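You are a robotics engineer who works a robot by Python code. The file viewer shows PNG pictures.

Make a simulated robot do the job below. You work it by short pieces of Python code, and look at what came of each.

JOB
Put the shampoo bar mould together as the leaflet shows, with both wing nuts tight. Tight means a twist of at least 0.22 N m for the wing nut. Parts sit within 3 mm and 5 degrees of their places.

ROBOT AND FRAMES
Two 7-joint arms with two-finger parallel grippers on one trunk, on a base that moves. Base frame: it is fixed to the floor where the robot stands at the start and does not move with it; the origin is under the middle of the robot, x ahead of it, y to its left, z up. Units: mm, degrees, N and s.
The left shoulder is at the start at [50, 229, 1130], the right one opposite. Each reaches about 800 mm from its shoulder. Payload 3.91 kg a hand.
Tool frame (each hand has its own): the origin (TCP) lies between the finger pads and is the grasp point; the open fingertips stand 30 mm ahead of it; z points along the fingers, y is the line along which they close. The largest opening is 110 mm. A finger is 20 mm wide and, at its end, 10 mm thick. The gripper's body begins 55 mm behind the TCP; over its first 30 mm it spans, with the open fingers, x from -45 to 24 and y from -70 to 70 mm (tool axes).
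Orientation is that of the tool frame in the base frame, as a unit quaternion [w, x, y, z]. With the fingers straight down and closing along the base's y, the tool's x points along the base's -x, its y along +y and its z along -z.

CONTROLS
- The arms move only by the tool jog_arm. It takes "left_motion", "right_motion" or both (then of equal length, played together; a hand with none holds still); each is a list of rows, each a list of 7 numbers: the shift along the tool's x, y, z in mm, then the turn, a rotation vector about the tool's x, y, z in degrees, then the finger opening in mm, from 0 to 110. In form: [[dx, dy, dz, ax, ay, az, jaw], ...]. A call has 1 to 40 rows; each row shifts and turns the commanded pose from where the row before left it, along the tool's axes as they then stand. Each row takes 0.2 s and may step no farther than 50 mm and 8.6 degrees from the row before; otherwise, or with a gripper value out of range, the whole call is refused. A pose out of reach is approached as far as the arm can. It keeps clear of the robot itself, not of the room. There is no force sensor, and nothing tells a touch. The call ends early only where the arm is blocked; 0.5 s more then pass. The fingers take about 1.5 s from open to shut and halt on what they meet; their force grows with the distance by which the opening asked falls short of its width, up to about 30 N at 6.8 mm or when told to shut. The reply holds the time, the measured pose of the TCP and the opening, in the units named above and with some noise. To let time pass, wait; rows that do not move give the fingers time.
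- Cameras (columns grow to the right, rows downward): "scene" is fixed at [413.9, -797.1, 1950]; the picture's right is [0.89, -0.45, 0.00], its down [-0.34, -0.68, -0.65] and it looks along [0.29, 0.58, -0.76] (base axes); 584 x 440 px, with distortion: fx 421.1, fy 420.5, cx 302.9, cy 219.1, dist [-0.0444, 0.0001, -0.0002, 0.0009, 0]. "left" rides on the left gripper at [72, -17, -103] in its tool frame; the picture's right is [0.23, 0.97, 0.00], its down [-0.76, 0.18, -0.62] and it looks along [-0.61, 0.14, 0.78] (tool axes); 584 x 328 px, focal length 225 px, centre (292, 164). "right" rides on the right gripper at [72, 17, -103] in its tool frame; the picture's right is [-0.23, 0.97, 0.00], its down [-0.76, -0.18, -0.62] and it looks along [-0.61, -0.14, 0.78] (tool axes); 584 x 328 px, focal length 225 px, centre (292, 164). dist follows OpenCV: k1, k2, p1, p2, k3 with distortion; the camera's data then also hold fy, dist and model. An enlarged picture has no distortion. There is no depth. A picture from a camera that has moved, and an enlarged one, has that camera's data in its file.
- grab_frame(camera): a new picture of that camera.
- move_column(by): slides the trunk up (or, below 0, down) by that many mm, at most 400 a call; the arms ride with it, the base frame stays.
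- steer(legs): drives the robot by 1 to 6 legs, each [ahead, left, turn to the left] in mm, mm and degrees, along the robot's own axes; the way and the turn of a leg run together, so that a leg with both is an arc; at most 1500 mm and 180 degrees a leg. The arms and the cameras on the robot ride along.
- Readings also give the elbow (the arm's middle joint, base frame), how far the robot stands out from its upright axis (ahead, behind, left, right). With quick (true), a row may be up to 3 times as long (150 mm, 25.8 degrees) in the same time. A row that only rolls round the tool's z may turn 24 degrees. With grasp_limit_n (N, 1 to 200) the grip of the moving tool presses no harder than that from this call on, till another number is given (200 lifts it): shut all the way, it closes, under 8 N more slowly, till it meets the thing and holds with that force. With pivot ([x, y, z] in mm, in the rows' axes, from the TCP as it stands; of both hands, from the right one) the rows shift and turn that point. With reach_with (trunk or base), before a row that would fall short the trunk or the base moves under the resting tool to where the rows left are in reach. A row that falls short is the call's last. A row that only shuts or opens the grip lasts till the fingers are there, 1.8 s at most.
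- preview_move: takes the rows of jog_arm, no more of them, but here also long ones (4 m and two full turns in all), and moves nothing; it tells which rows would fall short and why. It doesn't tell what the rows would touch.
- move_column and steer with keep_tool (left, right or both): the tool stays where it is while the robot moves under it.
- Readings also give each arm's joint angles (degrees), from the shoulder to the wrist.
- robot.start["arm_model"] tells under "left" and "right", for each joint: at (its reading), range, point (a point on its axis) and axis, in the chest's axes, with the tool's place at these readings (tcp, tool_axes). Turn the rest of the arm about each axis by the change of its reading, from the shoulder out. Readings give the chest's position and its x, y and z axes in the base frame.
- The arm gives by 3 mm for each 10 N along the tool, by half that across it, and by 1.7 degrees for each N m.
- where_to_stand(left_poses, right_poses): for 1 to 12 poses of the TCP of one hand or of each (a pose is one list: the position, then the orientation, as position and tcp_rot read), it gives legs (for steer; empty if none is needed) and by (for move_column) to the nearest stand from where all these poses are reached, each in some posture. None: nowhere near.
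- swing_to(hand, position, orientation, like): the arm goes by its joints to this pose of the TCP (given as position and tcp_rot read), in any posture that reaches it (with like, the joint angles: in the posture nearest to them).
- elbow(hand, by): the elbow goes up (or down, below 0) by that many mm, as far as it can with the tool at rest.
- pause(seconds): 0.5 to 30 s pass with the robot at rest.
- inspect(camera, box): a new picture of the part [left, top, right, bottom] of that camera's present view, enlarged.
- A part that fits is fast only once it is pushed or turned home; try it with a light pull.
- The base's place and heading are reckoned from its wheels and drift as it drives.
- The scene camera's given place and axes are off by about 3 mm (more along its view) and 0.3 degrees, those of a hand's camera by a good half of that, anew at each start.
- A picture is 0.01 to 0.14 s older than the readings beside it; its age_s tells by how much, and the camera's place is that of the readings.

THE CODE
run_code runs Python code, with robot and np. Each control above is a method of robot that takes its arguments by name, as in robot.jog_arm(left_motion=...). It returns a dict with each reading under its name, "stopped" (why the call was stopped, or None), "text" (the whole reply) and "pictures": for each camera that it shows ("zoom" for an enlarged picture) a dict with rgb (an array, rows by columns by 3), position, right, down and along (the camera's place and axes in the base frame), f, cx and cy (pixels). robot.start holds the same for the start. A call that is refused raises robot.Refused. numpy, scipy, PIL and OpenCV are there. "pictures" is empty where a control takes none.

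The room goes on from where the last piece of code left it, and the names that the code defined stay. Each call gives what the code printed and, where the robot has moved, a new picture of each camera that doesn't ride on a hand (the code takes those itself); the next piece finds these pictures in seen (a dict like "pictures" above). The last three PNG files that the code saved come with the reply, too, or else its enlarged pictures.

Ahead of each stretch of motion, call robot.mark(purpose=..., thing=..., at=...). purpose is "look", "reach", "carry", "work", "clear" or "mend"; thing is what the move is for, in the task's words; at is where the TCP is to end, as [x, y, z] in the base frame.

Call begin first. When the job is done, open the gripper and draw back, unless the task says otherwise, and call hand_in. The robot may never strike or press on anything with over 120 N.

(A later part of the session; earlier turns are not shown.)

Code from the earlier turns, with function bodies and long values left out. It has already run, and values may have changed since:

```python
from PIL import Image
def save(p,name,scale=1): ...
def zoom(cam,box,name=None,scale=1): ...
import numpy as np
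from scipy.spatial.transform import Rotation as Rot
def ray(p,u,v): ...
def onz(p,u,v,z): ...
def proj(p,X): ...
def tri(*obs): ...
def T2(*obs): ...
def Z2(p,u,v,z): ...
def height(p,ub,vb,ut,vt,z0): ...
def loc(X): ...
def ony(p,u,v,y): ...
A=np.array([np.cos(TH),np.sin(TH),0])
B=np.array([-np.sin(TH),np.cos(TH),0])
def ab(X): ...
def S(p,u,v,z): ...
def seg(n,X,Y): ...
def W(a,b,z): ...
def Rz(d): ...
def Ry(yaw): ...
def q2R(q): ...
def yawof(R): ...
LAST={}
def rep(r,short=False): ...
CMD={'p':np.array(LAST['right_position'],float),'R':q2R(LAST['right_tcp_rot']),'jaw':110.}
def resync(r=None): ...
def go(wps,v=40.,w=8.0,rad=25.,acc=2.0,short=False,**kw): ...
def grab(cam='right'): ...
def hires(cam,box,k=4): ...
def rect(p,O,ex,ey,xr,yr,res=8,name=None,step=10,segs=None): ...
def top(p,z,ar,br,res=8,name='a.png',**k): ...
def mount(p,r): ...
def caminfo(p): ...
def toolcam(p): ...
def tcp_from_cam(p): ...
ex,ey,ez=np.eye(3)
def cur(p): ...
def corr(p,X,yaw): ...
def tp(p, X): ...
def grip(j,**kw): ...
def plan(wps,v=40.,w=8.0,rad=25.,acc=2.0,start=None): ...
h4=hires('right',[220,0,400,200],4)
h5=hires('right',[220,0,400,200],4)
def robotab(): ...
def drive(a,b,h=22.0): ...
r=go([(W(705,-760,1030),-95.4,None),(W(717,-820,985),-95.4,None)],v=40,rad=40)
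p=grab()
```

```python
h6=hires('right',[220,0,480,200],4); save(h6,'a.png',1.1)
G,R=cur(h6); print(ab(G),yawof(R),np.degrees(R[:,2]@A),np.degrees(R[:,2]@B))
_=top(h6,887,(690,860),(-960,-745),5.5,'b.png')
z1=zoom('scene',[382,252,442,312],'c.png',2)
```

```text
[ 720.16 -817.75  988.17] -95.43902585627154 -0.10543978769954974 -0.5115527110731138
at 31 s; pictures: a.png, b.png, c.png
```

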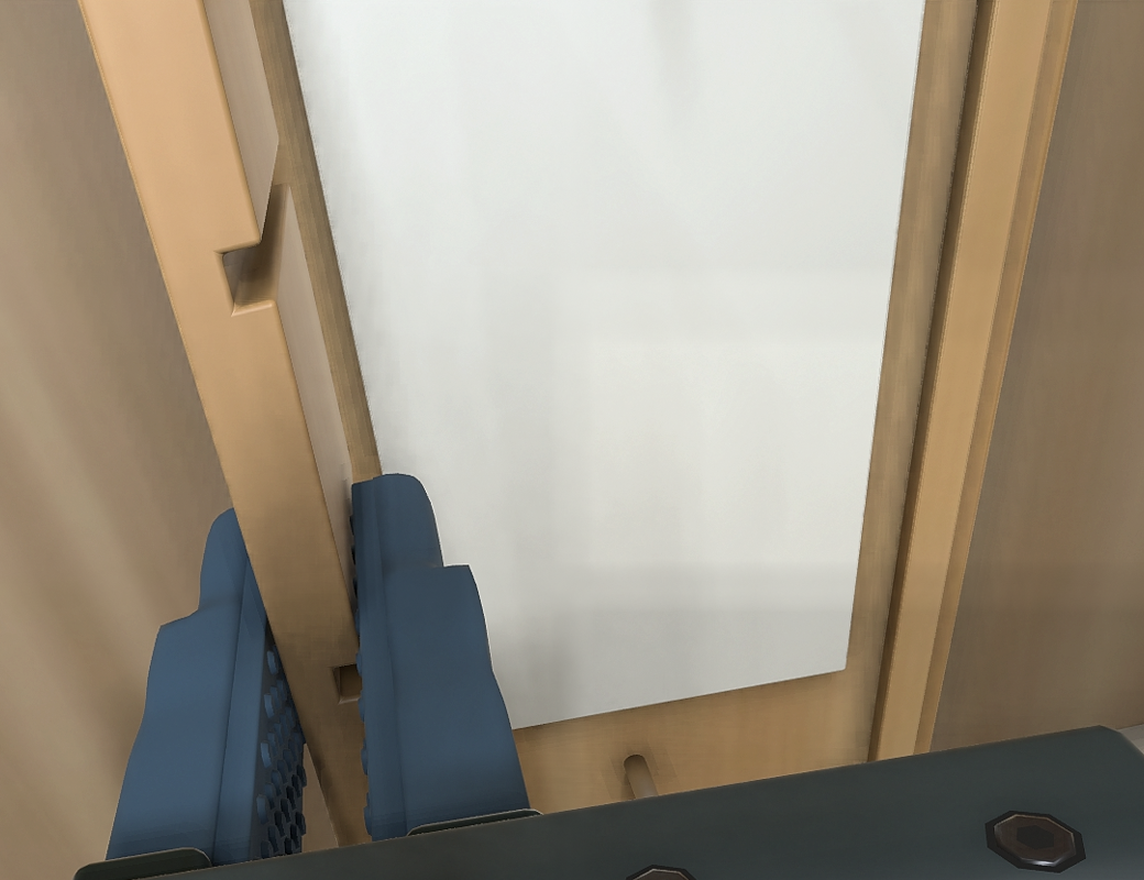

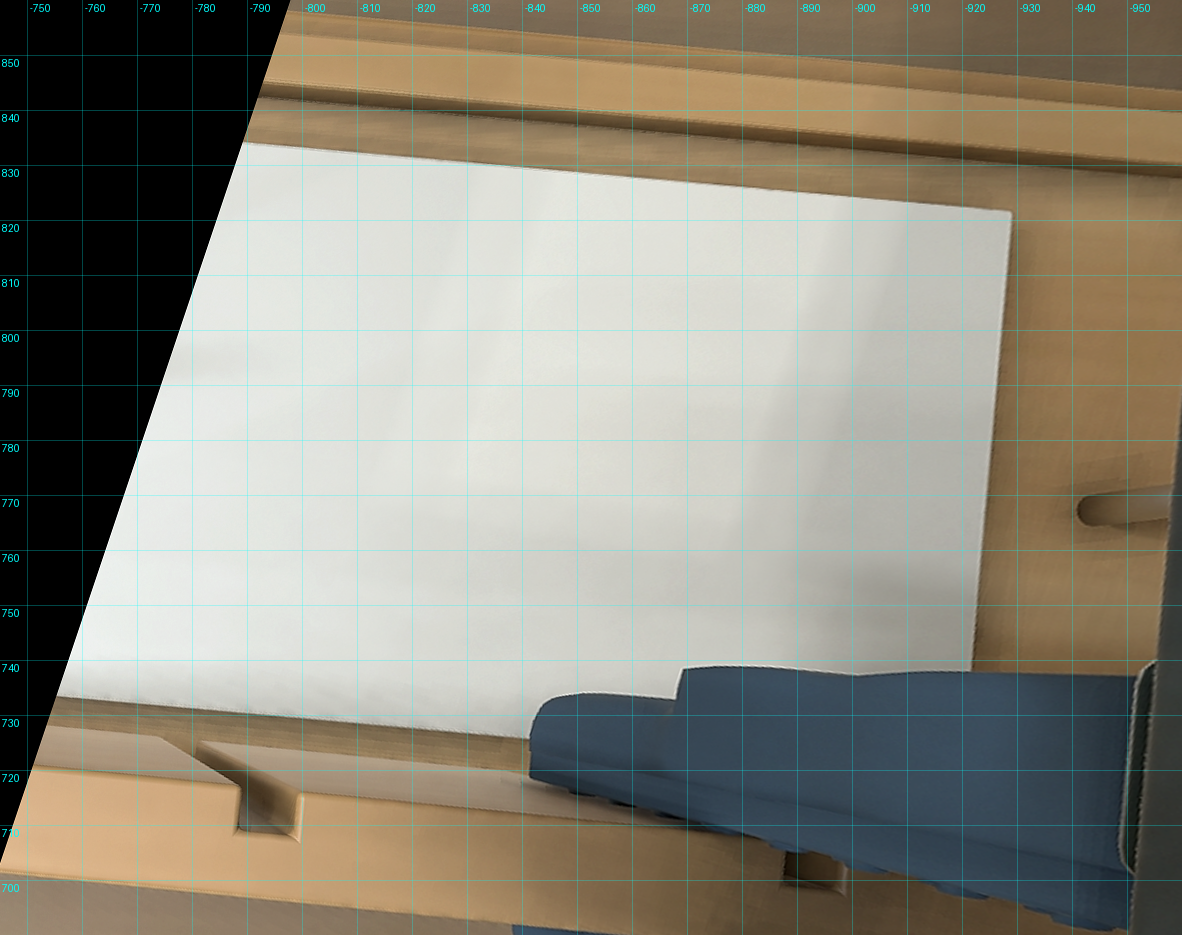

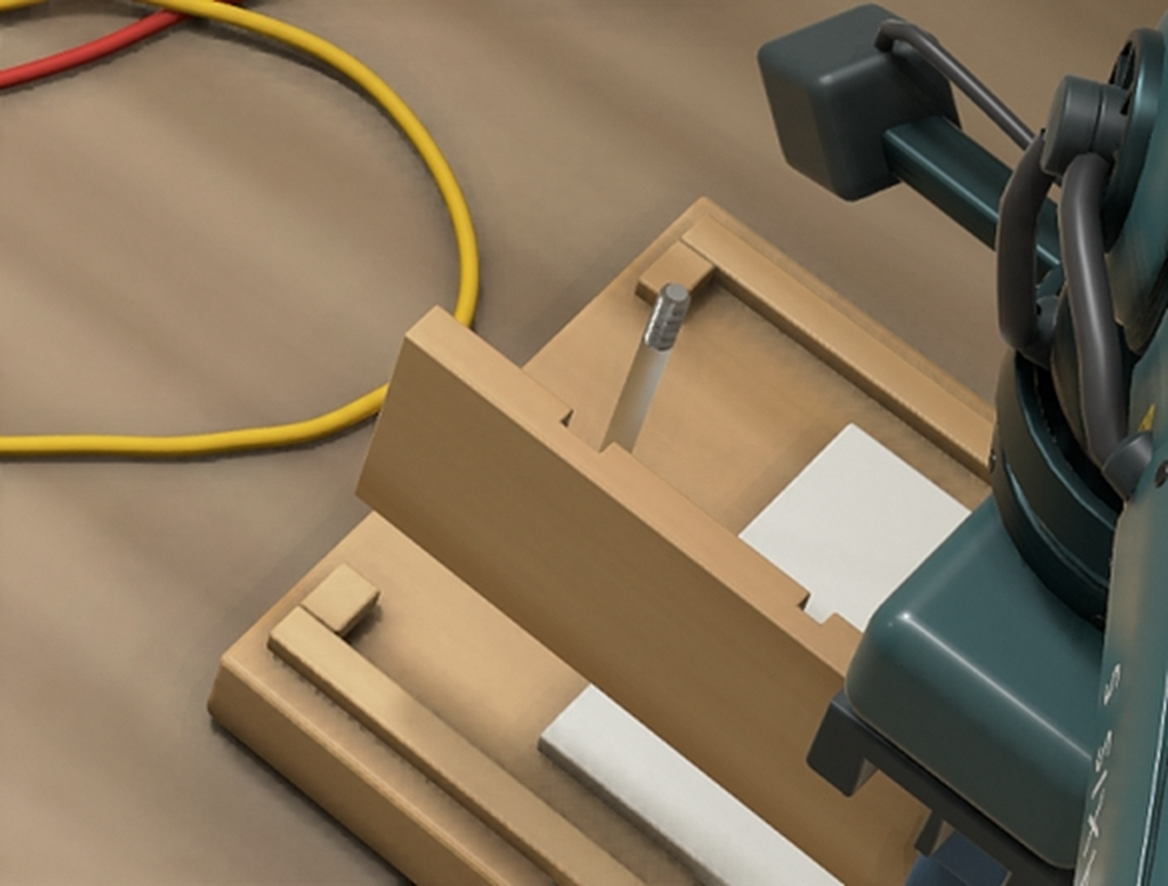

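```python
from scipy.ndimage import gaussian_filter1d, map_coordinates
def edge(p,X0,X1,nrm,half=2.0,n=8,sig=0.2,pol=0,verbose=False):
    """offsets (mm along nrm) of the strongest edge near the 3D segment; returns offset at X0, at X1, rms"""
    X0=np.array(X0,float);X1=np.array(X1,float);nrm=np.array(nrm,float)
    ds=0.04; s=np.arange(-half-1,half+1,ds); m=12; t=(np.arange(n*m)+.5)/(n*m)
    X=X0+t[:,None,None]*(X1-X0)+s[None,:,None]*nrm
    uv=proj(p,X.reshape(-1,3))-0.5
    im=np.stack([map_coordinates(p['rgb'][...,k].astype(float),[uv[:,1],uv[:,0]],order=1,mode='nearest') for k in range(3)],-1).reshape(n,m,len(s),3).mean(1)
    g=gaussian_filter1d(im,sig/ds,axis=1,order=1)/ds
    sc=np.linalg.norm(g,axis=2) if pol==0 else pol*g.sum(2)
    ok=np.abs(s)<=half; off=s[ok][np.argmax(sc[:,ok],1)]; tt=(np.arange(n)+.5)/n
    keep=np.ones(n,bool)
    for it in range(3):
        cf=np.polyfit(tt[keep],off[keep],1); res=off-np.polyval(cf,tt)
        keep=np.abs(res)<max(0.12,2.0*np.median(np.abs(res)))
        if keep.sum()<3: keep[:]=True
    if verbose: print(off.round(2))
    return np.array([cf[1],cf[0]+cf[1],res[keep].std()])
class Fr:
    """mould frame: n across (away from the robot), e along (to the left), h up from the board"""
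    def __init__(s,a,b,yaw,z): s.a,s.b,s.yaw,s.z=a,b,yaw,z
    @property
    def n(s): return Rz(s.yaw)@A
    @property
    def e(s): return Rz(s.yaw)@B
    def __call__(s,n,e,h): return W(s.a,s.b,s.z+h)+n*s.n+e*s.e
    def loc(s,X): d=np.array(X)-s(0,0,0); return np.array([d@s.n,d@s.e,d[2]])
    def __repr__(s): return 'Fr(%.2f,%.2f,%.3f,%.2f)'%(s.a,s.b,s.yaw,s.z)
def mtop(p,F,h,nr,er,res=8,name='a.png',**k): return rect(p,F(0,0,h),F.e,F.n,(er[1],er[0]),nr,res,name,**k)
r=rep(robot.pause(seconds=0.5))
h7=hires('right',[220,0,480,200],4)
for h in (h6,h7):
    G,R=cur(h); print(ab(G),yawof(R),np.degrees(R[:,2]@A),np.degrees(R[:,2]@B))
    F=Fr(778.7,-830.5,-5.3,882)
    print('near',edge(h,F(-51.5,-5,5),F(-51.5,65,5),F.n),'far',edge(h,F(51.5,-90,5),F(51.5,40,5),F.n),'end',edge(h,F(-30,-94,5),F(48,-94,5),F.e))
G,R=cur(h4); print('grasp',ab(G),yawof(R),np.degrees(R[:,2]@A),np.degrees(R[:,2]@B))
G,R=cur(h5); print('lifted',ab(G),yawof(R),np.degrees(R[:,2]@A),np.degrees(R[:,2]@B))
for h in (h5,h7):
    t=toolcam(h); print('wall',edge(t,(28,-2.6,-3.5),(68,-2.6,-3.5),ey,1),edge(t,(20,7,-3.5),(44,7,-3.5),ey,1),edge(t,(51.6,3.6,-3.5),(51.6,6,-3.5),ex,1,n=4),edge(t,(46.8,3.6,-3.5),(46.8,6,-3.5),ex,1,n=4),edge(t,(4,3.6,-3.5),(4,5.5,-3.5),ex,1,n=4),edge(t,(-1,3.4,-3.5),(-1,5,-3.5),ex,1,n=4))
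z2=zoom('scene',[452,322,512,382],'c.png',2)
_=mtop(h7,F,5,(-70,85),(-125,80),5.5,'b.png')
```

```text
t 31.4 stop None | R ab [ 717.81 -818.61  987.  ] yaw -95.49 tilt(a,b) -0.02 -0.41 jaw 9.5
   joints [100.8  63.9 -96.6  87.  -85.8  93.6 -61.5] elbow [ 434.2  -915.95 1158.  ] robot [ 234.08 -416.08] 0.4 chest z 1130.5 out [544.0, 295.0, 542.0, 559.0]
[ 720.16 -817.75  988.17] -95.43902585627154 -0.10543978769954974 -0.5115527110731138
near [-0.3  -0.49  0.01] far [ 0.27 -0.1   0.01] end [-0.37 -0.21  0.02]
[ 720.01 -817.44  988.42] -95.48372493805138 -0.11878077303964733 -0.5418446888043398
near [-0.67 -0.86  0.01] far [-0.01 -0.34  0.01] end [0.03 0.27 0.02]
grasp [612.58 196.69 919.07] -92.55261678227845 -0.07656878117924881 -0.11769152660466888
lifted [612.41 196.57 934.79] -92.53760670839881 -0.13049250642168042 -0.20110042378465617
wall [-0.14  0.11  0.01] [0.08 0.2  0.01] [0.13 0.07 0.01] [-0.18 -0.2   0.02] [-0.24 -0.24  0.  ] [-0.71 -0.59  0.03]
wall [-0.02  0.08  0.01] [ 0.42 -0.25  0.12] [0.42 0.28 0.02] [-0.07  0.01  0.02] [-0.12 -0.14  0.02] [-0.18 -0.2   0.02]
at 31 s; pictures: scene, c.png, b.png
```

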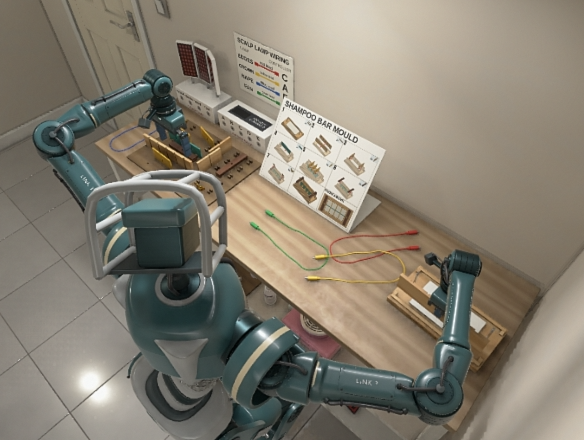

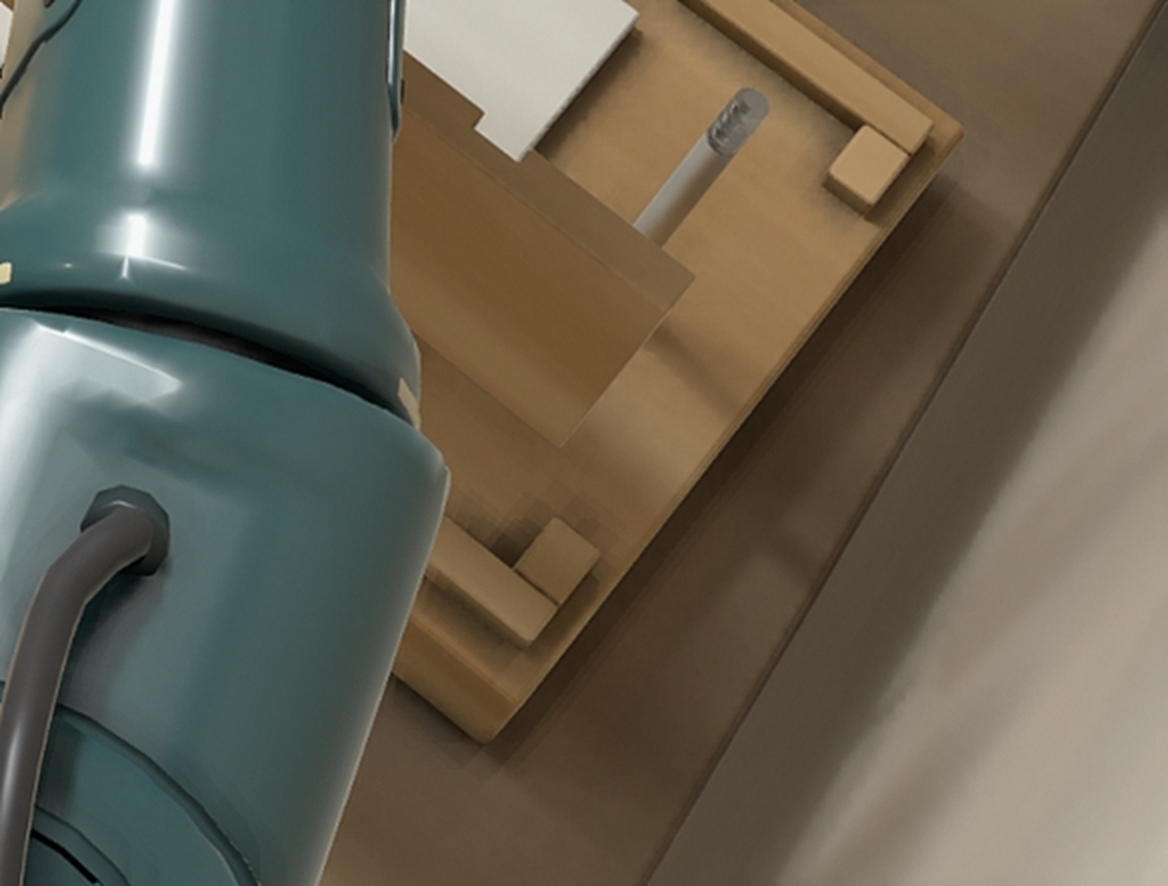

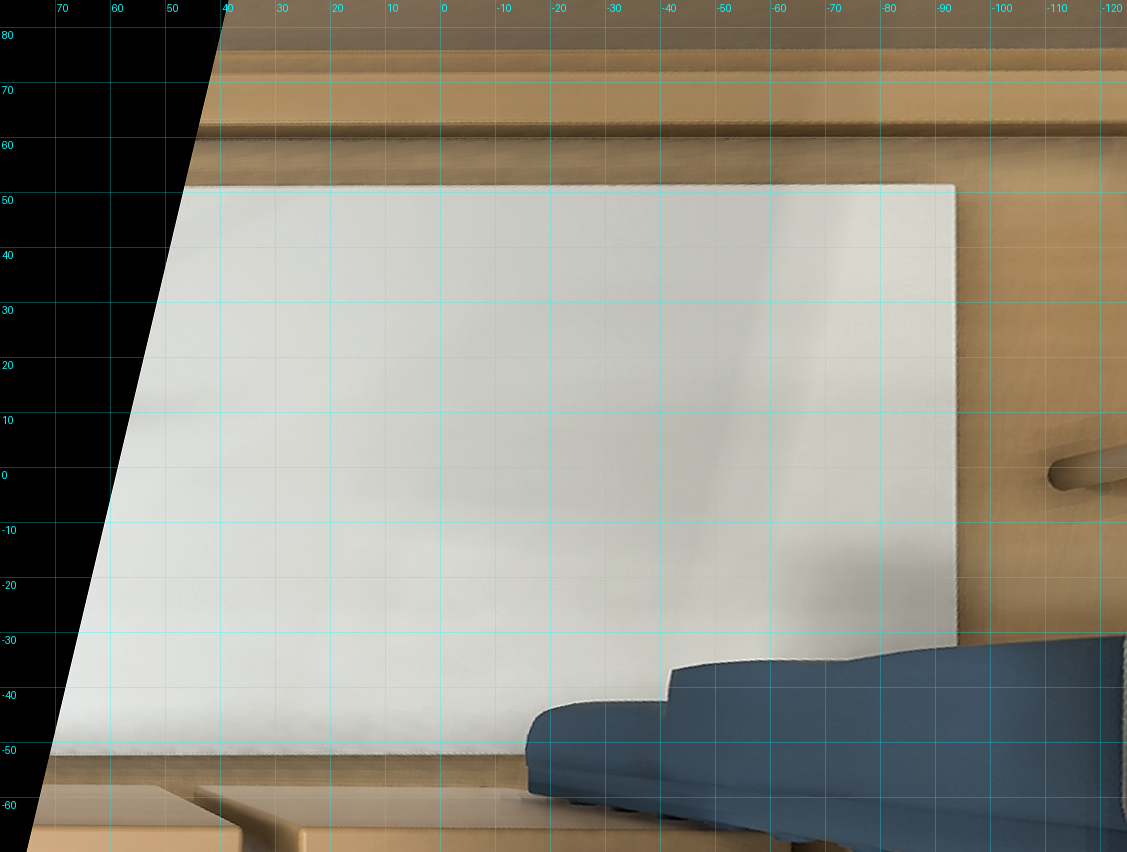

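```python
F=Fr(778.7-0.455,-830.5+0.15,-5.15,882)
G,R=cur(h7); print('G in F',F.loc(G),yawof(R)+90-F.yaw)
Fs=Fr(773.84,-829.34,-5.37,884)
hs=hires('scene',[380,250,515,380],6)
print('plate near',edge(hs,Fs(-51.5,20,5),Fs(-51.5,88,5),Fs.n,sig=.4),'far',edge(hs,Fs(51.5,-90,5),Fs(51.5,-55,5),Fs.n,sig=.4),edge(hs,Fs(51.5,72,5),Fs(51.5,90,5),Fs.n,sig=.4))
print('ends',edge(hs,Fs(22,94,5),Fs(48,94,5),Fs.e,sig=.4),edge(hs,Fs(22,-94,5),Fs(48,-94,5),Fs.e,sig=.4))
nf=F.loc(G)[0]-4.9
_=rect(hs,Fs(nf,0,0),Fs.e,ez,(155,85),(-5,120),8,'a.png',step=5)
_=rect(hs,Fs(nf,0,0),Fs.e,ez,(-85,-155),(-5,120),8,'b.png',step=5)
Ia=np.hstack([np.array(Image.open('a.png')),np.array(Image.open('b.png'))]); Image.fromarray(Ia).save('a.png')
_=mtop(hs,Fs,6,(-85,-35),(90,160),8,'b.png',step=5); _=mtop(hs,Fs,6,(-85,-35),(-160,-90),8,'c.png',step=5)
Ia=np.hstack([np.array(Image.open('b.png')),np.array(Image.open('c.png'))])
_=mtop(hs,Fs,6,(35,85),(90,160),8,'b.png',step=5); _=mtop(hs,Fs,6,(35,85),(-160,-90),8,'c.png',step=5)
Ib=np.hstack([np.array(Image.open('b.png')),np.array(Image.open('c.png'))]); Image.fromarray(np.vstack([Ib,Ia])).save('b.png')
import os; os.remove('c.png')
```

```text
G in F [-59.16   7.63 106.42] -0.3337249380513807
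plate near [ 0.08 -0.08  0.02] far [0.09 0.03 0.01] [0.04 0.   0.02]
ends [0.49 0.6  0.01] [-0.46 -0.29  0.03]
at 31 s; pictures: a.png, b.png
```

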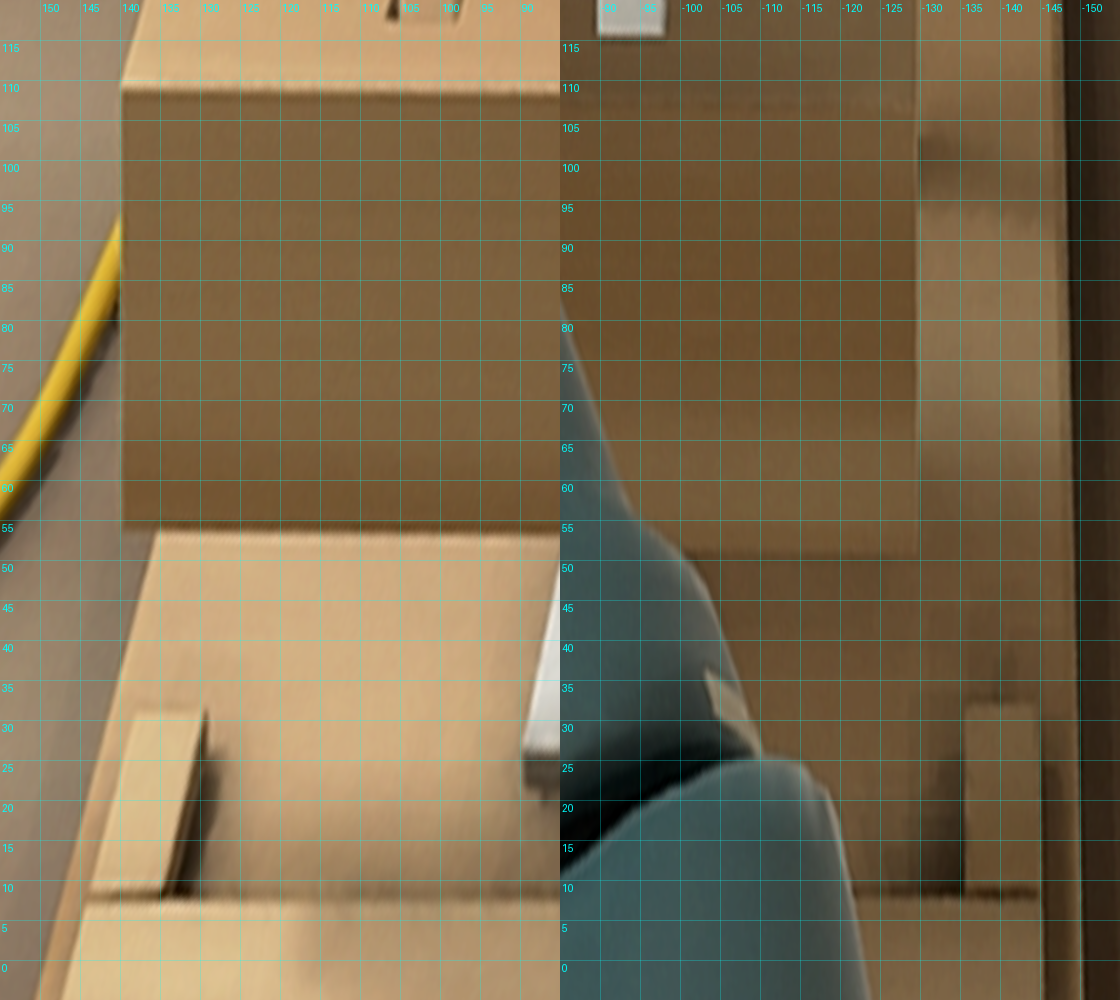

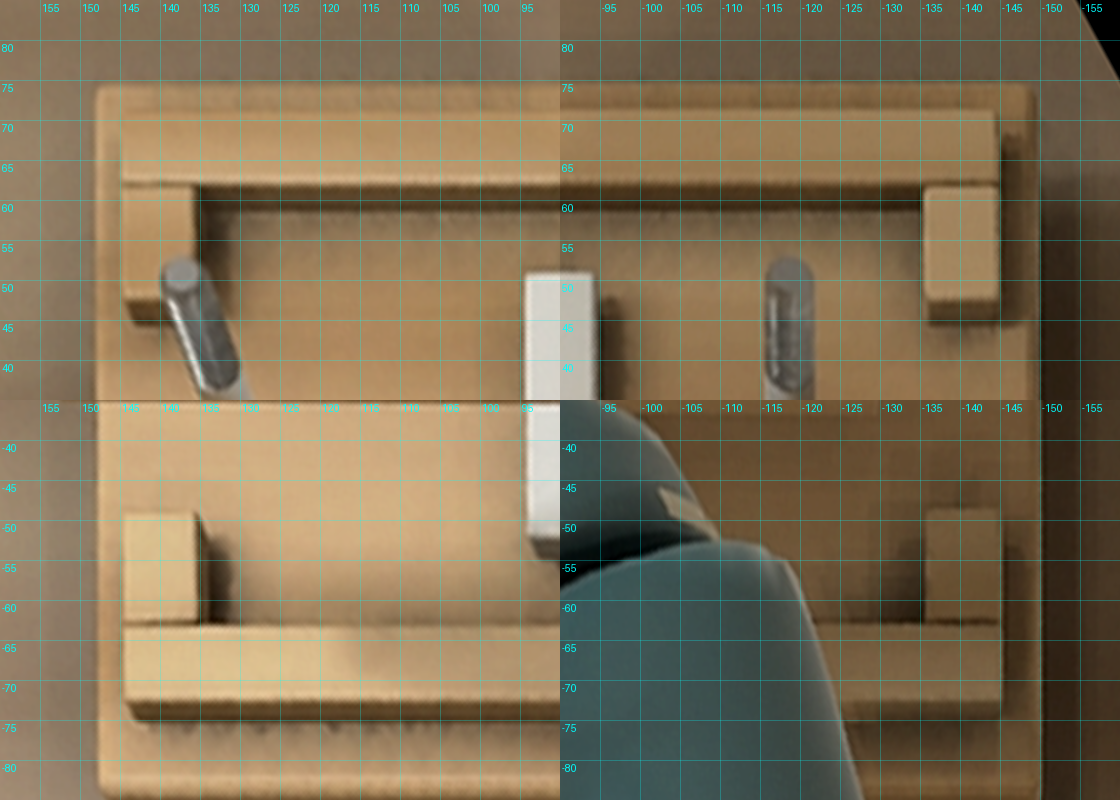

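```python
t=toolcam(h7)
print('top front',edge(t,(-10,-2.6,-3.5),(70,-2.6,-3.5),ey,1,n=10,verbose=True))
print('top front',edge(t,(30,-2.6,-3.5),(70,-2.6,-3.5),ey,1,n=10,verbose=True))
print('bot back',edge(t,(5,7.2,51.5),(66,7.2,51.5),ey,1,n=10,verbose=True))
_=rect(t,np.array([0,0,51.5]),ey,ex,(-25,25),(-10,72),14,'a.png',step=5)
_=rect(t,np.array([0,0,-3.5]),ey,ex,(-15,15),(-20,72),12,'b.png',step=5)
```

```text
[ 0.92 -0.08 -0.08 -0.08 -0.04  0.    0.    0.    0.04  0.08]
top front [-0.13  0.07  0.01]
[0.   0.   0.   0.   0.   0.04 0.04 0.04 0.08 0.08]
top front [-0.02  0.08  0.01]
[-0.08 -0.04 -0.04  0.    0.    0.04  0.08  0.    0.12  0.12]
bot back [-0.08  0.12  0.03]
at 31 s; pictures: a.png, b.png
```

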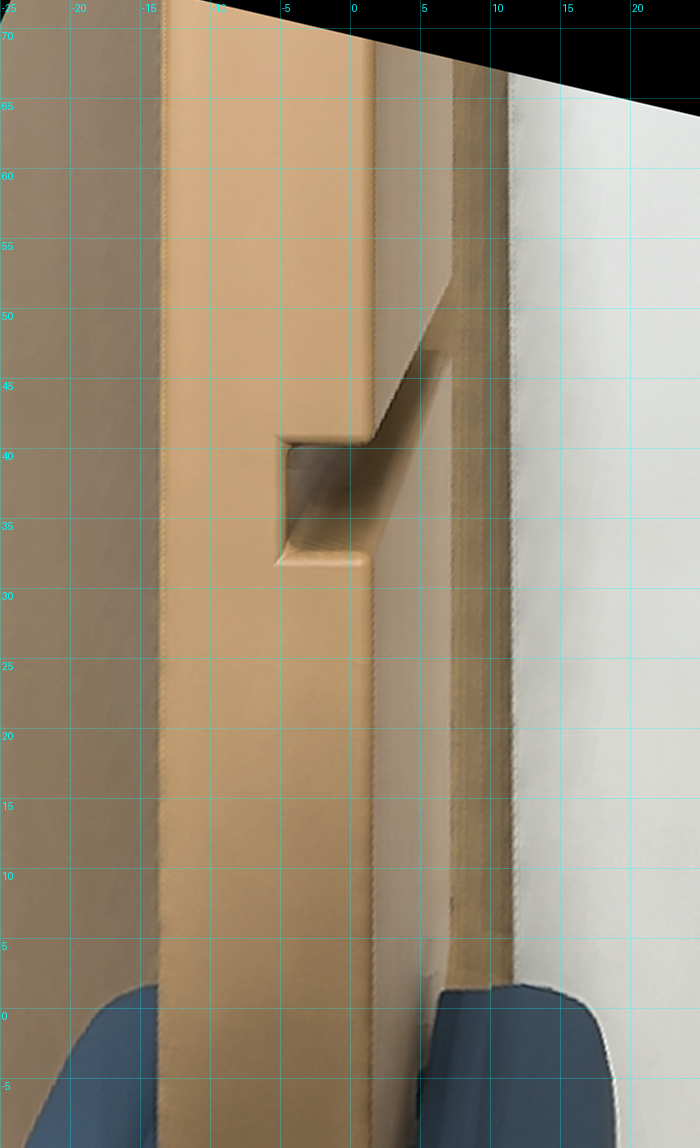

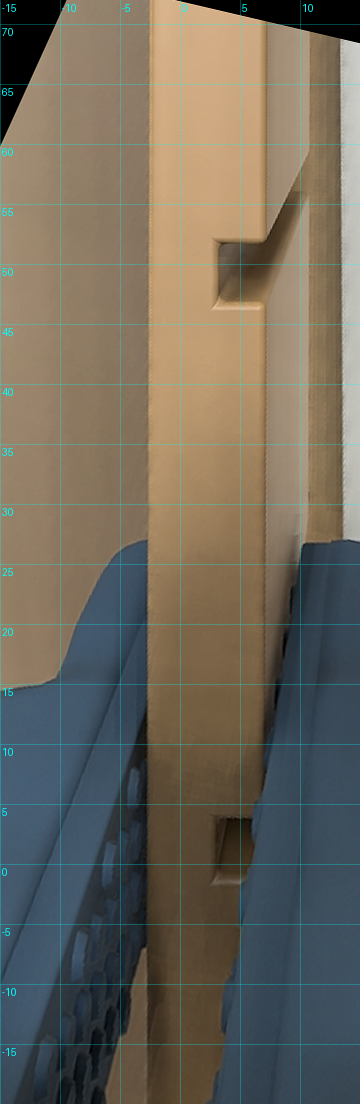

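```python
def tw(p,X):
    t,R=tcp_from_cam(p); return t+R@np.array(X,float)
def nudge(d,dyaw=0.,rot=None,about=(0,0,0)):
    Q=Rz(dyaw) if rot is None else Rot.from_rotvec(rot,degrees=True).as_matrix()@Rz(dyaw)
    Rn=Q@CMD['R']; a_=np.array(about,float)
    return CMD['p']+CMD['R']@a_+np.array(d)-Rn@a_, Rn
def settle(): 
    r=robot.pause(seconds=0.5); LAST.update(r); return r
def show(p):
    G,R=cur(p); print('cam G',ab(G),'yaw %.2f tilt a %.2f b %.2f'%(yawof(R),np.degrees(R[:,2]@A),np.degrees(R[:,2]@B)),'minus cmd',ab(G-CMD['p']))
b0=F.loc(tw(h7,(1.3,2.15,51.5))); print(b0)
# level the wall: tool z leans to -b by 0.4 deg more than at the grasp
Pn,Rn=nudge((-57.2-b0[0])*F.n-5.2*F.e+np.array([0,0,-(54-9.5)]),0.5,rot=F.n*0.3,about=(0,0,51.5))
print(ab(Pn),np.degrees(Rn[:,2]@B),np.degrees(CMD['R'][:,2]@B))
robot.mark(purpose='carry',thing='near side wall',at=(Pn-[0,0,9.5]).tolist())
r=go([(Pn+[0,0,15],Rn,None),(Pn,None,None)],v=[15,10]); settle()
h8=hires('right',[220,0,520,200],4); show(h8)
print('near',edge(h8,F(-51.5,10,5),F(-51.5,60,5),F.n),'far',edge(h8,F(51.5,-40,5),F(51.5,30,5),F.n))
print('wall bottom centre',F.loc(tw(h8,(1.3,2.15,51.5))),'ends',F.loc(tw(h8,(136.3,2.55,51.5))),F.loc(tw(h8,(-133.7,1.75,51.5))))
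save(h8,'a.png',1)
hs=hires('scene',[380,250,515,380],6)
def ends_view(hs,nf,name,hr=(-10,70)):
    a1=rect(hs,Fs(nf,0,0),Fs.e,ez,(155,100),hr,10,name,step=5); I1=np.array(Image.open(name))
    a2=rect(hs,Fs(nf,0,0),Fs.e,ez,(-100,-155),hr,10,name,step=5); I2=np.array(Image.open(name))
    Image.fromarray(np.hstack([I1,I2])).save(name)
ends_view(hs,-62,'b.png')
```

```text
[-59.37   7.74  54.91]
[ 718.67 -825.64  940.5 ] 0.29878756813155855 0.0
t 32.8 stop None | R ab [ 719.66 -826.04  943.1 ] yaw -94.91 tilt(a,b) -0.02 0.26 jaw 9.5
   joints [ 96.1  64.4 -98.5  86.1 -86.9  87.1 -63.6] elbow [ 433.97 -915.97 1147.7 ] robot [ 234.08 -416.08] 0.4 chest z 1134.5 out [545.0, 295.0, 542.0, 560.0]
   cmd [ 718.67 -825.64  940.5 ] err [ 0.99 -0.4   2.6 ]
cam G [ 723.2  -825.08  943.03] yaw -94.91 tilt a 0.00 b 0.23 minus cmd [4.53 0.57 2.53]
near [0.67 0.6  0.01] far [1.08 1.15 0.01]
wall bottom centre [-55.46   1.12   9.53] ends [-55.64 136.12  10.06] [ -55.28 -133.89    9.  ]
at 33 s; pictures: scene, a.png, b.png
```

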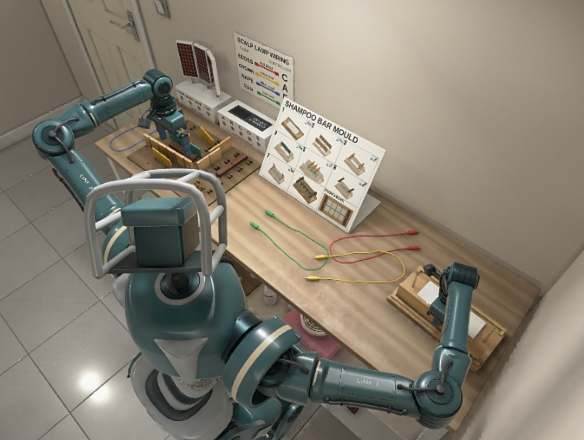

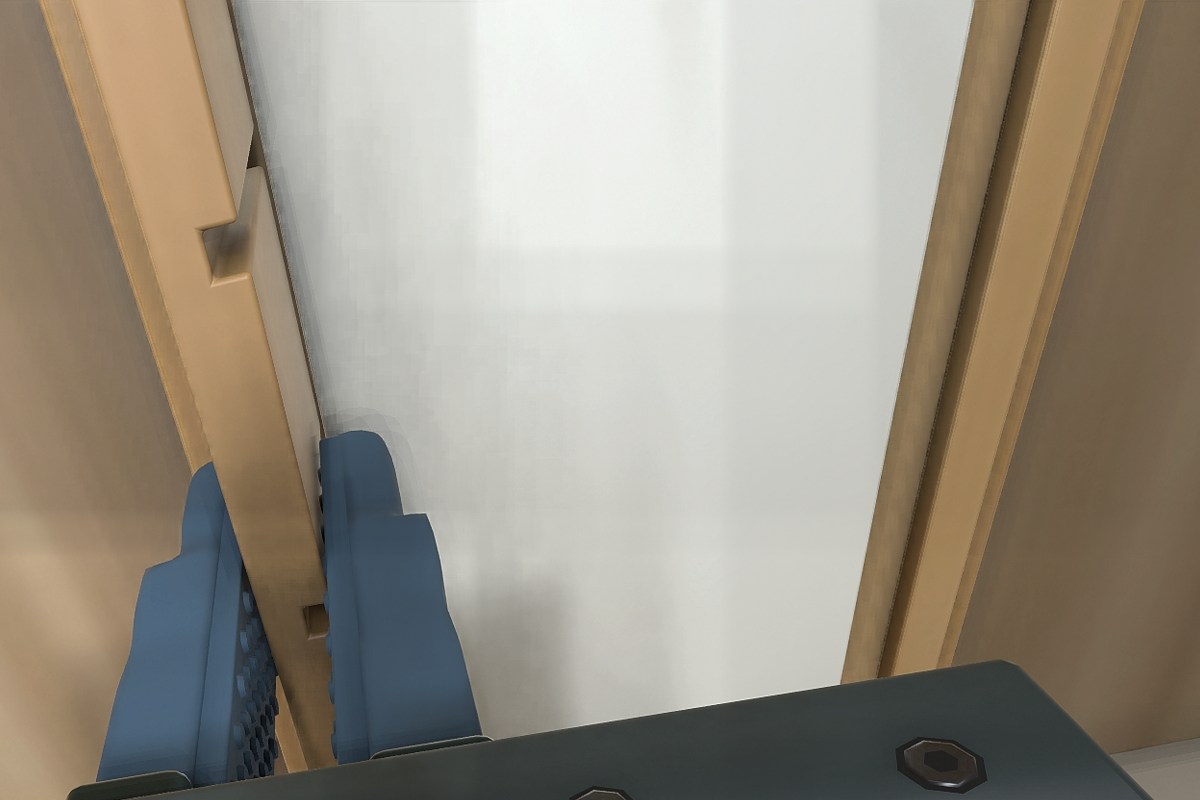

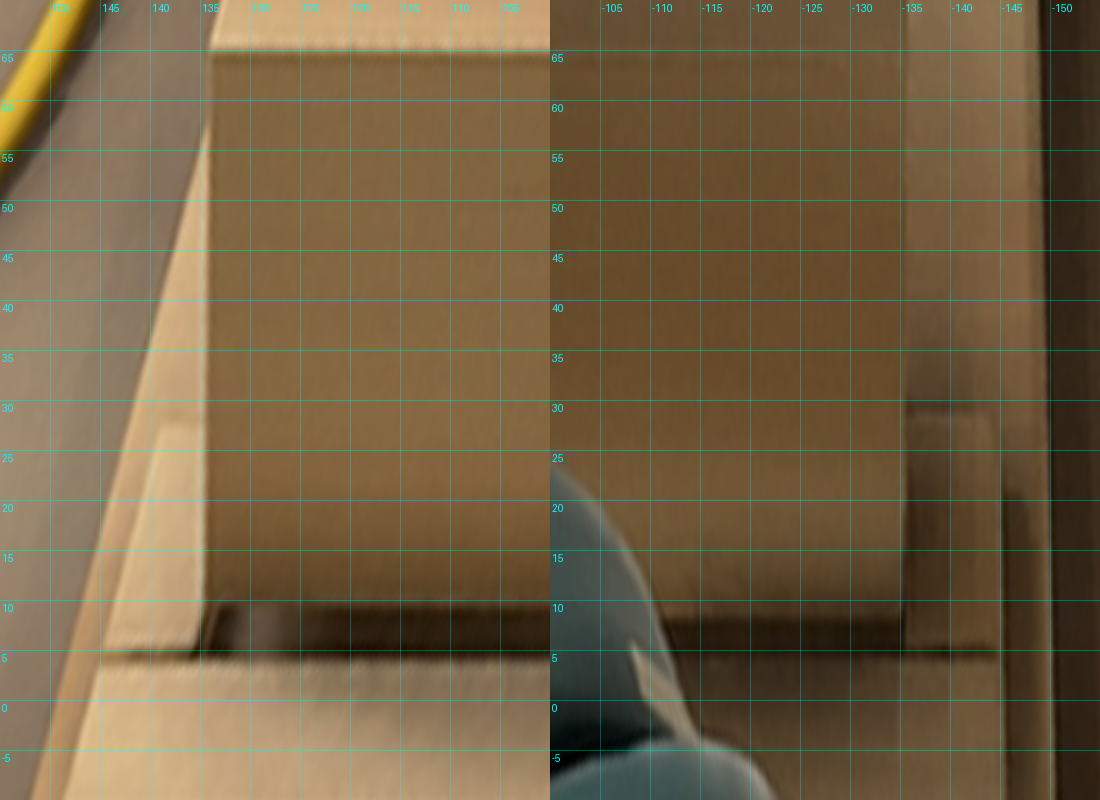

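```python
Pn,Rn=nudge(-0.9*F.n+0.5*F.e+[0,0,-2.0],0)
r=go([(Pn,Rn,None)],v=3,short=True); settle()
def chk_wall(h,side):
    show(h)
    if side<0:
        e1=edge(h,F(-51.5,10,5),F(-51.5,60,5),F.n,pol=1,half=3); e2=edge(h,F(51.5,-40,5),F(51.5,30,5),F.n,pol=-1,half=3)
    print('near',e1,'far',e2)
    c=F.loc(tw(h,(1.3,2.15,51.5))); print('gap centre',-51.5+e1[:2].mean()-c[0],'h',c[2],'ends',F.loc(tw(h,(136.3,2.55,51.5))),F.loc(tw(h,(-133.7,1.75,51.5))))
h9=hires('right',[220,0,520,200],4); chk_wall(h9,-1)
_=mtop(h9,F,5,(-75,-35),(-10,70),14,'a.png',step=5)
hs=hires('scene',[380,250,515,380],6); ends_view(hs,-62,'b.png')
```

```text
t 34.1 stop None | R ab [ 719.56 -824.16  941.3 ] yaw -94.91 tilt(a,b) -0.02 0.26 jaw 9.5
   cmd [ 717.82 -825.06  938.5 ] err [1.74 0.9  2.8 ]
cam G [ 721.29 -825.03  941.04] yaw -94.92 tilt a -0.07 b 0.16 minus cmd [3.48 0.04 2.54]
near [-0.29 -0.24  0.01] far [-0.16 -0.16  0.  ]
gap centre 5.661416549993248 h 7.542743610192588 ends [-57.58 135.91   7.88] [ -57.27 -134.07    7.2 ]
at 35 s; pictures: scene, a.png, b.png
```

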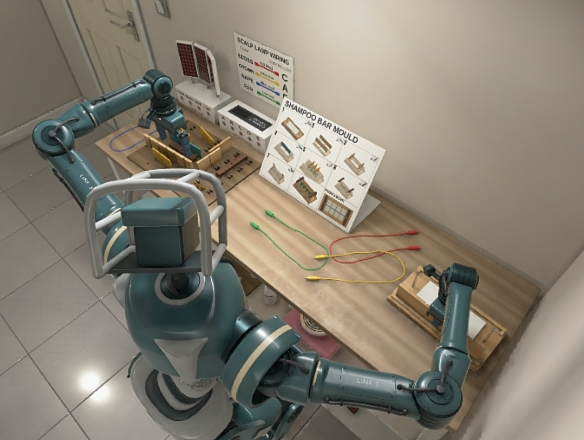

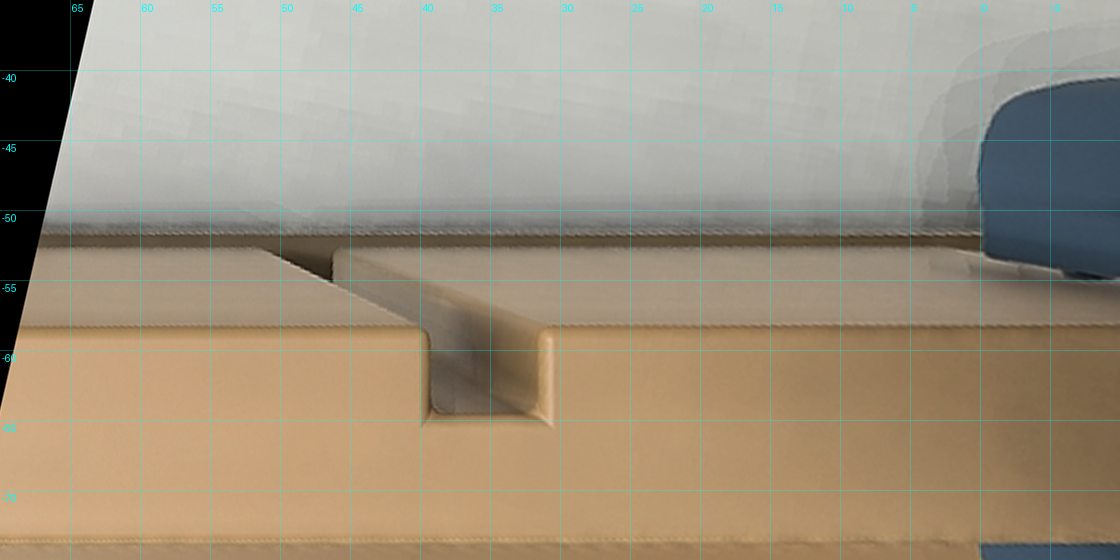

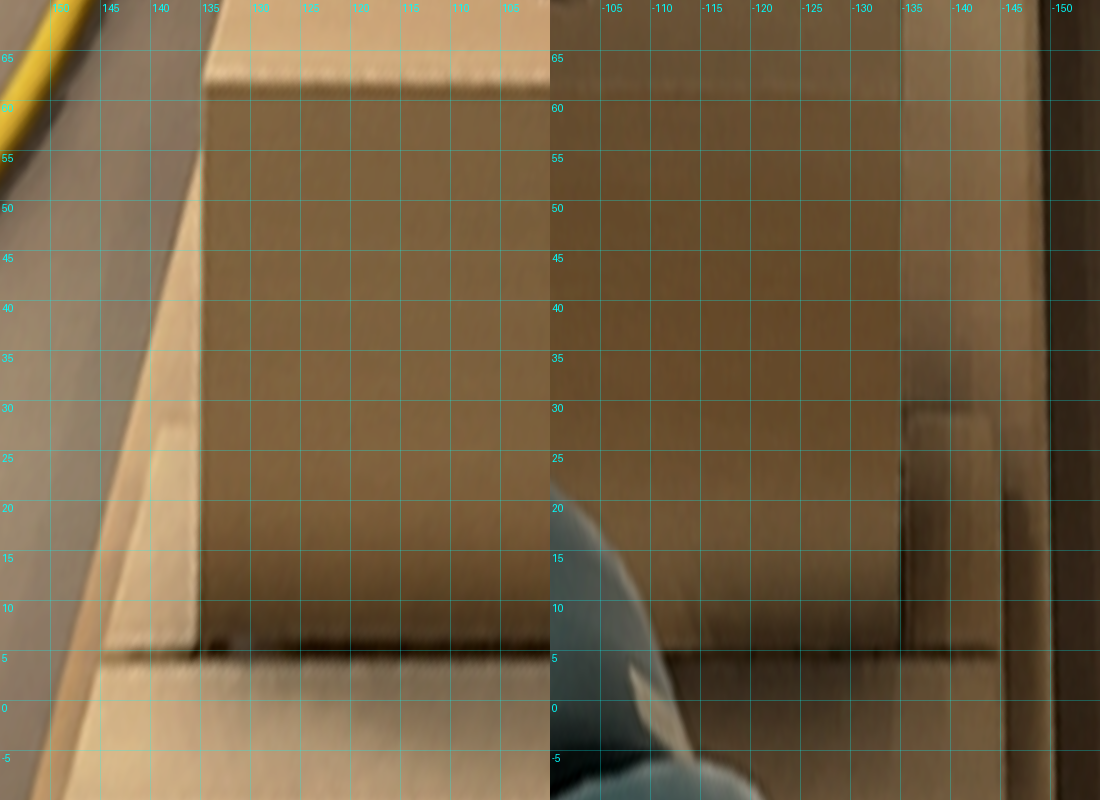

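```python
Pn,Rn=nudge(0.1*F.n+[0,0,-8.5],0)
robot.mark(purpose='carry',thing='near side wall',at=Pn.tolist())
r=go([(Pn,Rn,None)],v=3,short=True); settle()
h9=hires('right',[220,0,520,200],4); chk_wall(h9,-1)
hs=hires('scene',[380,250,515,380],6); ends_view(hs,-62,'b.png')
```

```text
t 35.9 stop None | R ab [ 719.17 -823.79  934.6 ] yaw -95.01 tilt(a,b) 0.02 -0.26 jaw 9.5
   cmd [ 717.92 -825.07  930.  ] err [1.25 1.28 4.6 ]
cam G [ 722.68 -824.15  934.9 ] yaw -94.92 tilt a 0.02 b -0.16 minus cmd [4.76 0.92 4.9 ]
near [1.27 1.27 0.02] far [1.35 1.32 0.02]
gap centre 5.7894415035084705 h 1.3995943830951774 ends [-56.16 136.64   1.01] [ -55.89 -133.35    1.79]
at 36 s; pictures: scene, b.png
```

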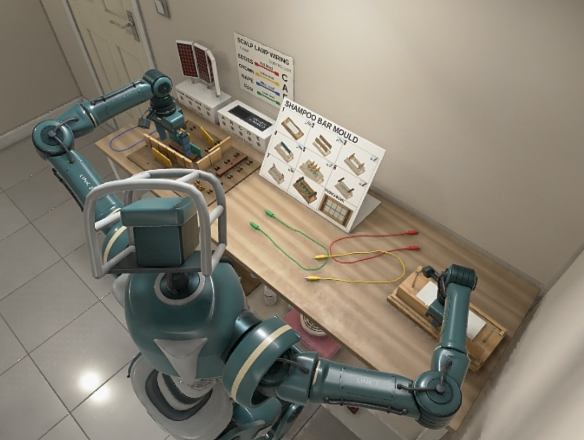

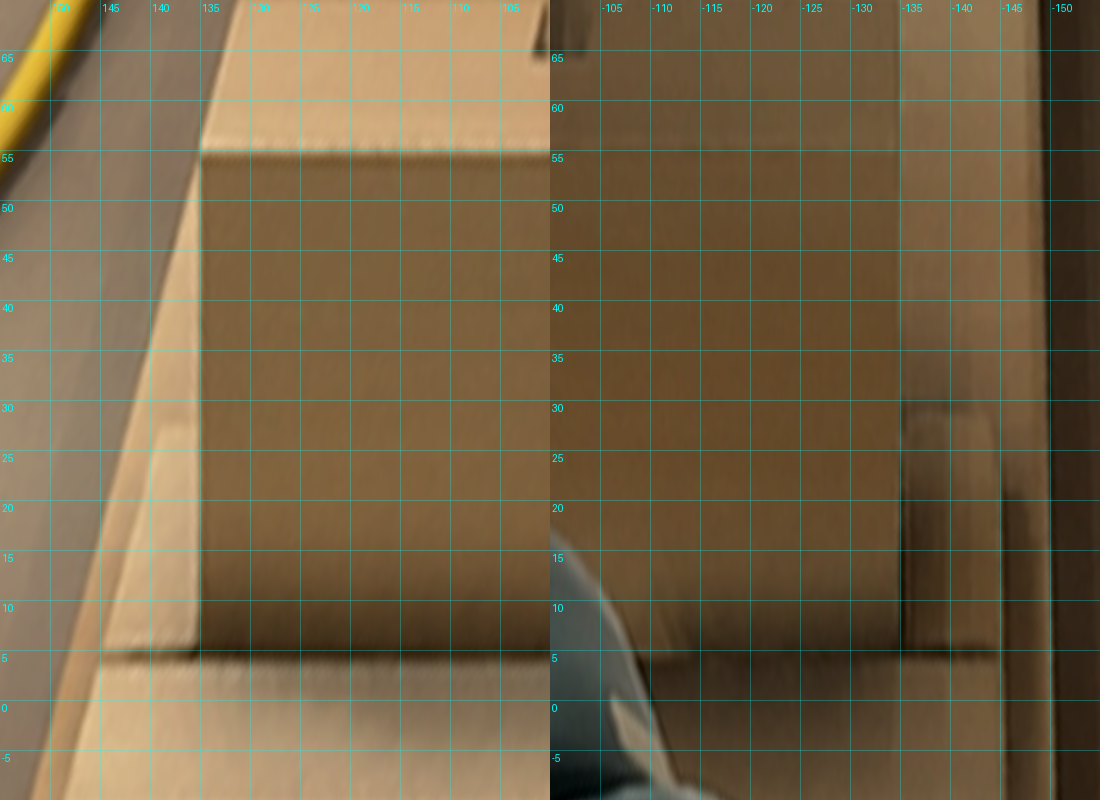

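```python
def rel2w(x,y,z):
    c0=np.array(LAST['chest position']); ax=np.array(LAST['chest axes'])
    X=c0+x*ax[0]+y*ax[1]; X[2]=z; return X
robot.mark(purpose='clear',thing='near side wall',at=(CMD['p']+[0,0,75]).tolist())
r=grip(24)
Pup=CMD['p']+[0,0,75]
r=go([(Pup,None,None)],v=25,short=True)
h10=hires('right',[220,0,520,200],4); show(h10); save(h10,'a.png')
_=mtop(h10,F,56.3,(-75,-35),(-30,70),11,'b.png',step=5)
```

```text
t 37.2 stop None | R ab [ 718.93 -824.66  931.4 ] yaw -95.01 tilt(a,b) -0.08 -0.32 jaw 23.7
t 38.7 stop None | R ab [ 718.8  -824.18 1007.3 ] yaw -95.01 tilt(a,b) -0.04 -0.16 jaw 23.7
   cmd [ 717.92 -825.07 1005.  ] err [0.88 0.89 2.3 ]
cam G [ 720.65 -823.52 1007.16] yaw -94.89 tilt a -0.01 b -0.14 minus cmd [2.73 1.56 2.16]
at 39 s; pictures: scene, a.png, b.png
```

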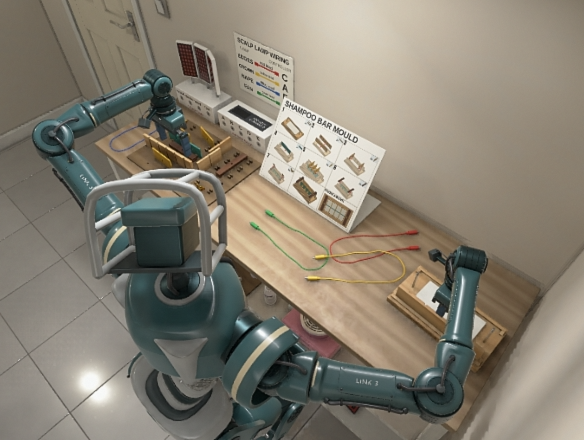

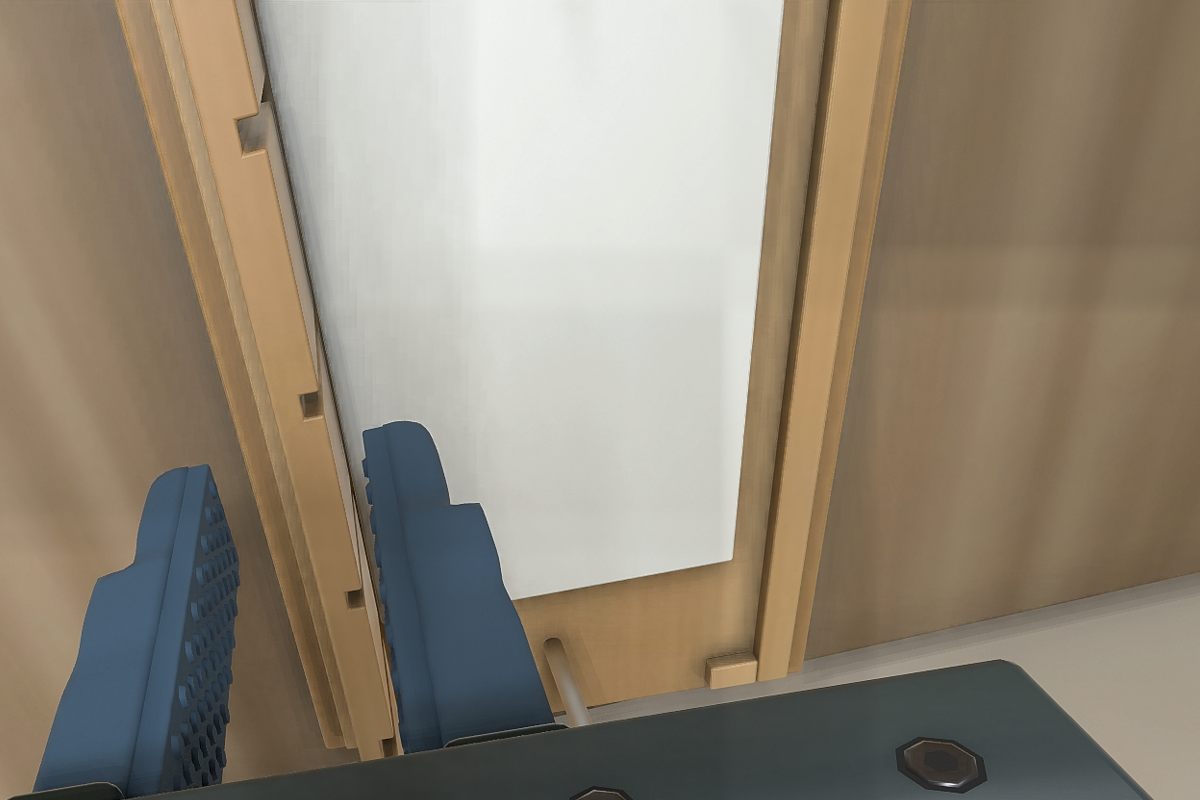

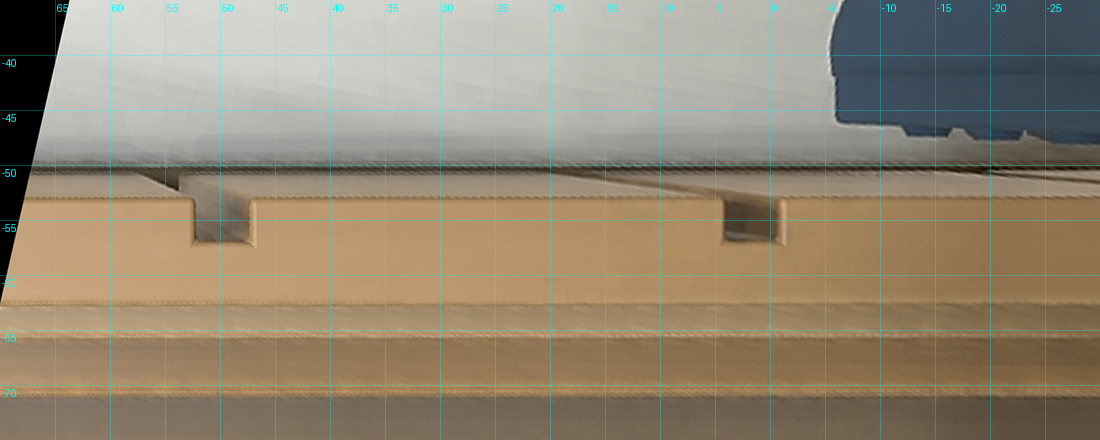

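```python
robot.mark(purpose='reach',thing='far side wall',at=W(673,297,988).tolist())
r=go([(W(690,-700,1005),None,None),(W(673,-416+90,988),-86.5,None)],v=45,rad=60)
r=drive(234,297-90); settle()
g1=hires('right',[200,0,440,200],4); show(g1); save(g1,'a.png')
_=top(g1,923,(630,760),(225,370),8,'b.png')
```

```text
t 42.0 stop None | R ab [ 674.19 -326.75  988.6 ] yaw -86.84 tilt(a,b) 0.11 -0.35 jaw 23.7
   joints [ 99.5  -2.5 -93.7  74.8 -79.9  88.8 -16.2] elbow [ 589.84 -611.59 1183.1 ] robot [ 234.08 -416.08] 0.4 chest z 1132.7 out [499.0, 295.0, 542.0, 295.0]
   cmd [ 673. -326.  988.] err [ 1.19 -0.75  0.6 ]
t 47.9 stop None | R ab [680.02 294.18 988.7 ] yaw -86.84 tilt(a,b) 0.04 -0.25 jaw 23.7
   joints [ 99.5  -2.4 -93.7  75.  -80.   88.7 -16.2] elbow [ 595.5     8.11 1184.9 ] robot [237.22 201.94] 0.3 chest z 1131.7 out [499.0, 295.0, 542.0, 295.0]
   cmd [678.53 293.48 988.  ] err [1.49 0.7  0.7 ] yaw -86.49
cam G [682.9  295.95 989.17] yaw -86.72 tilt a 0.02 b -0.22 minus cmd [4.37 2.47 1.17]
at 48 s; pictures: scene, a.png, b.png
```

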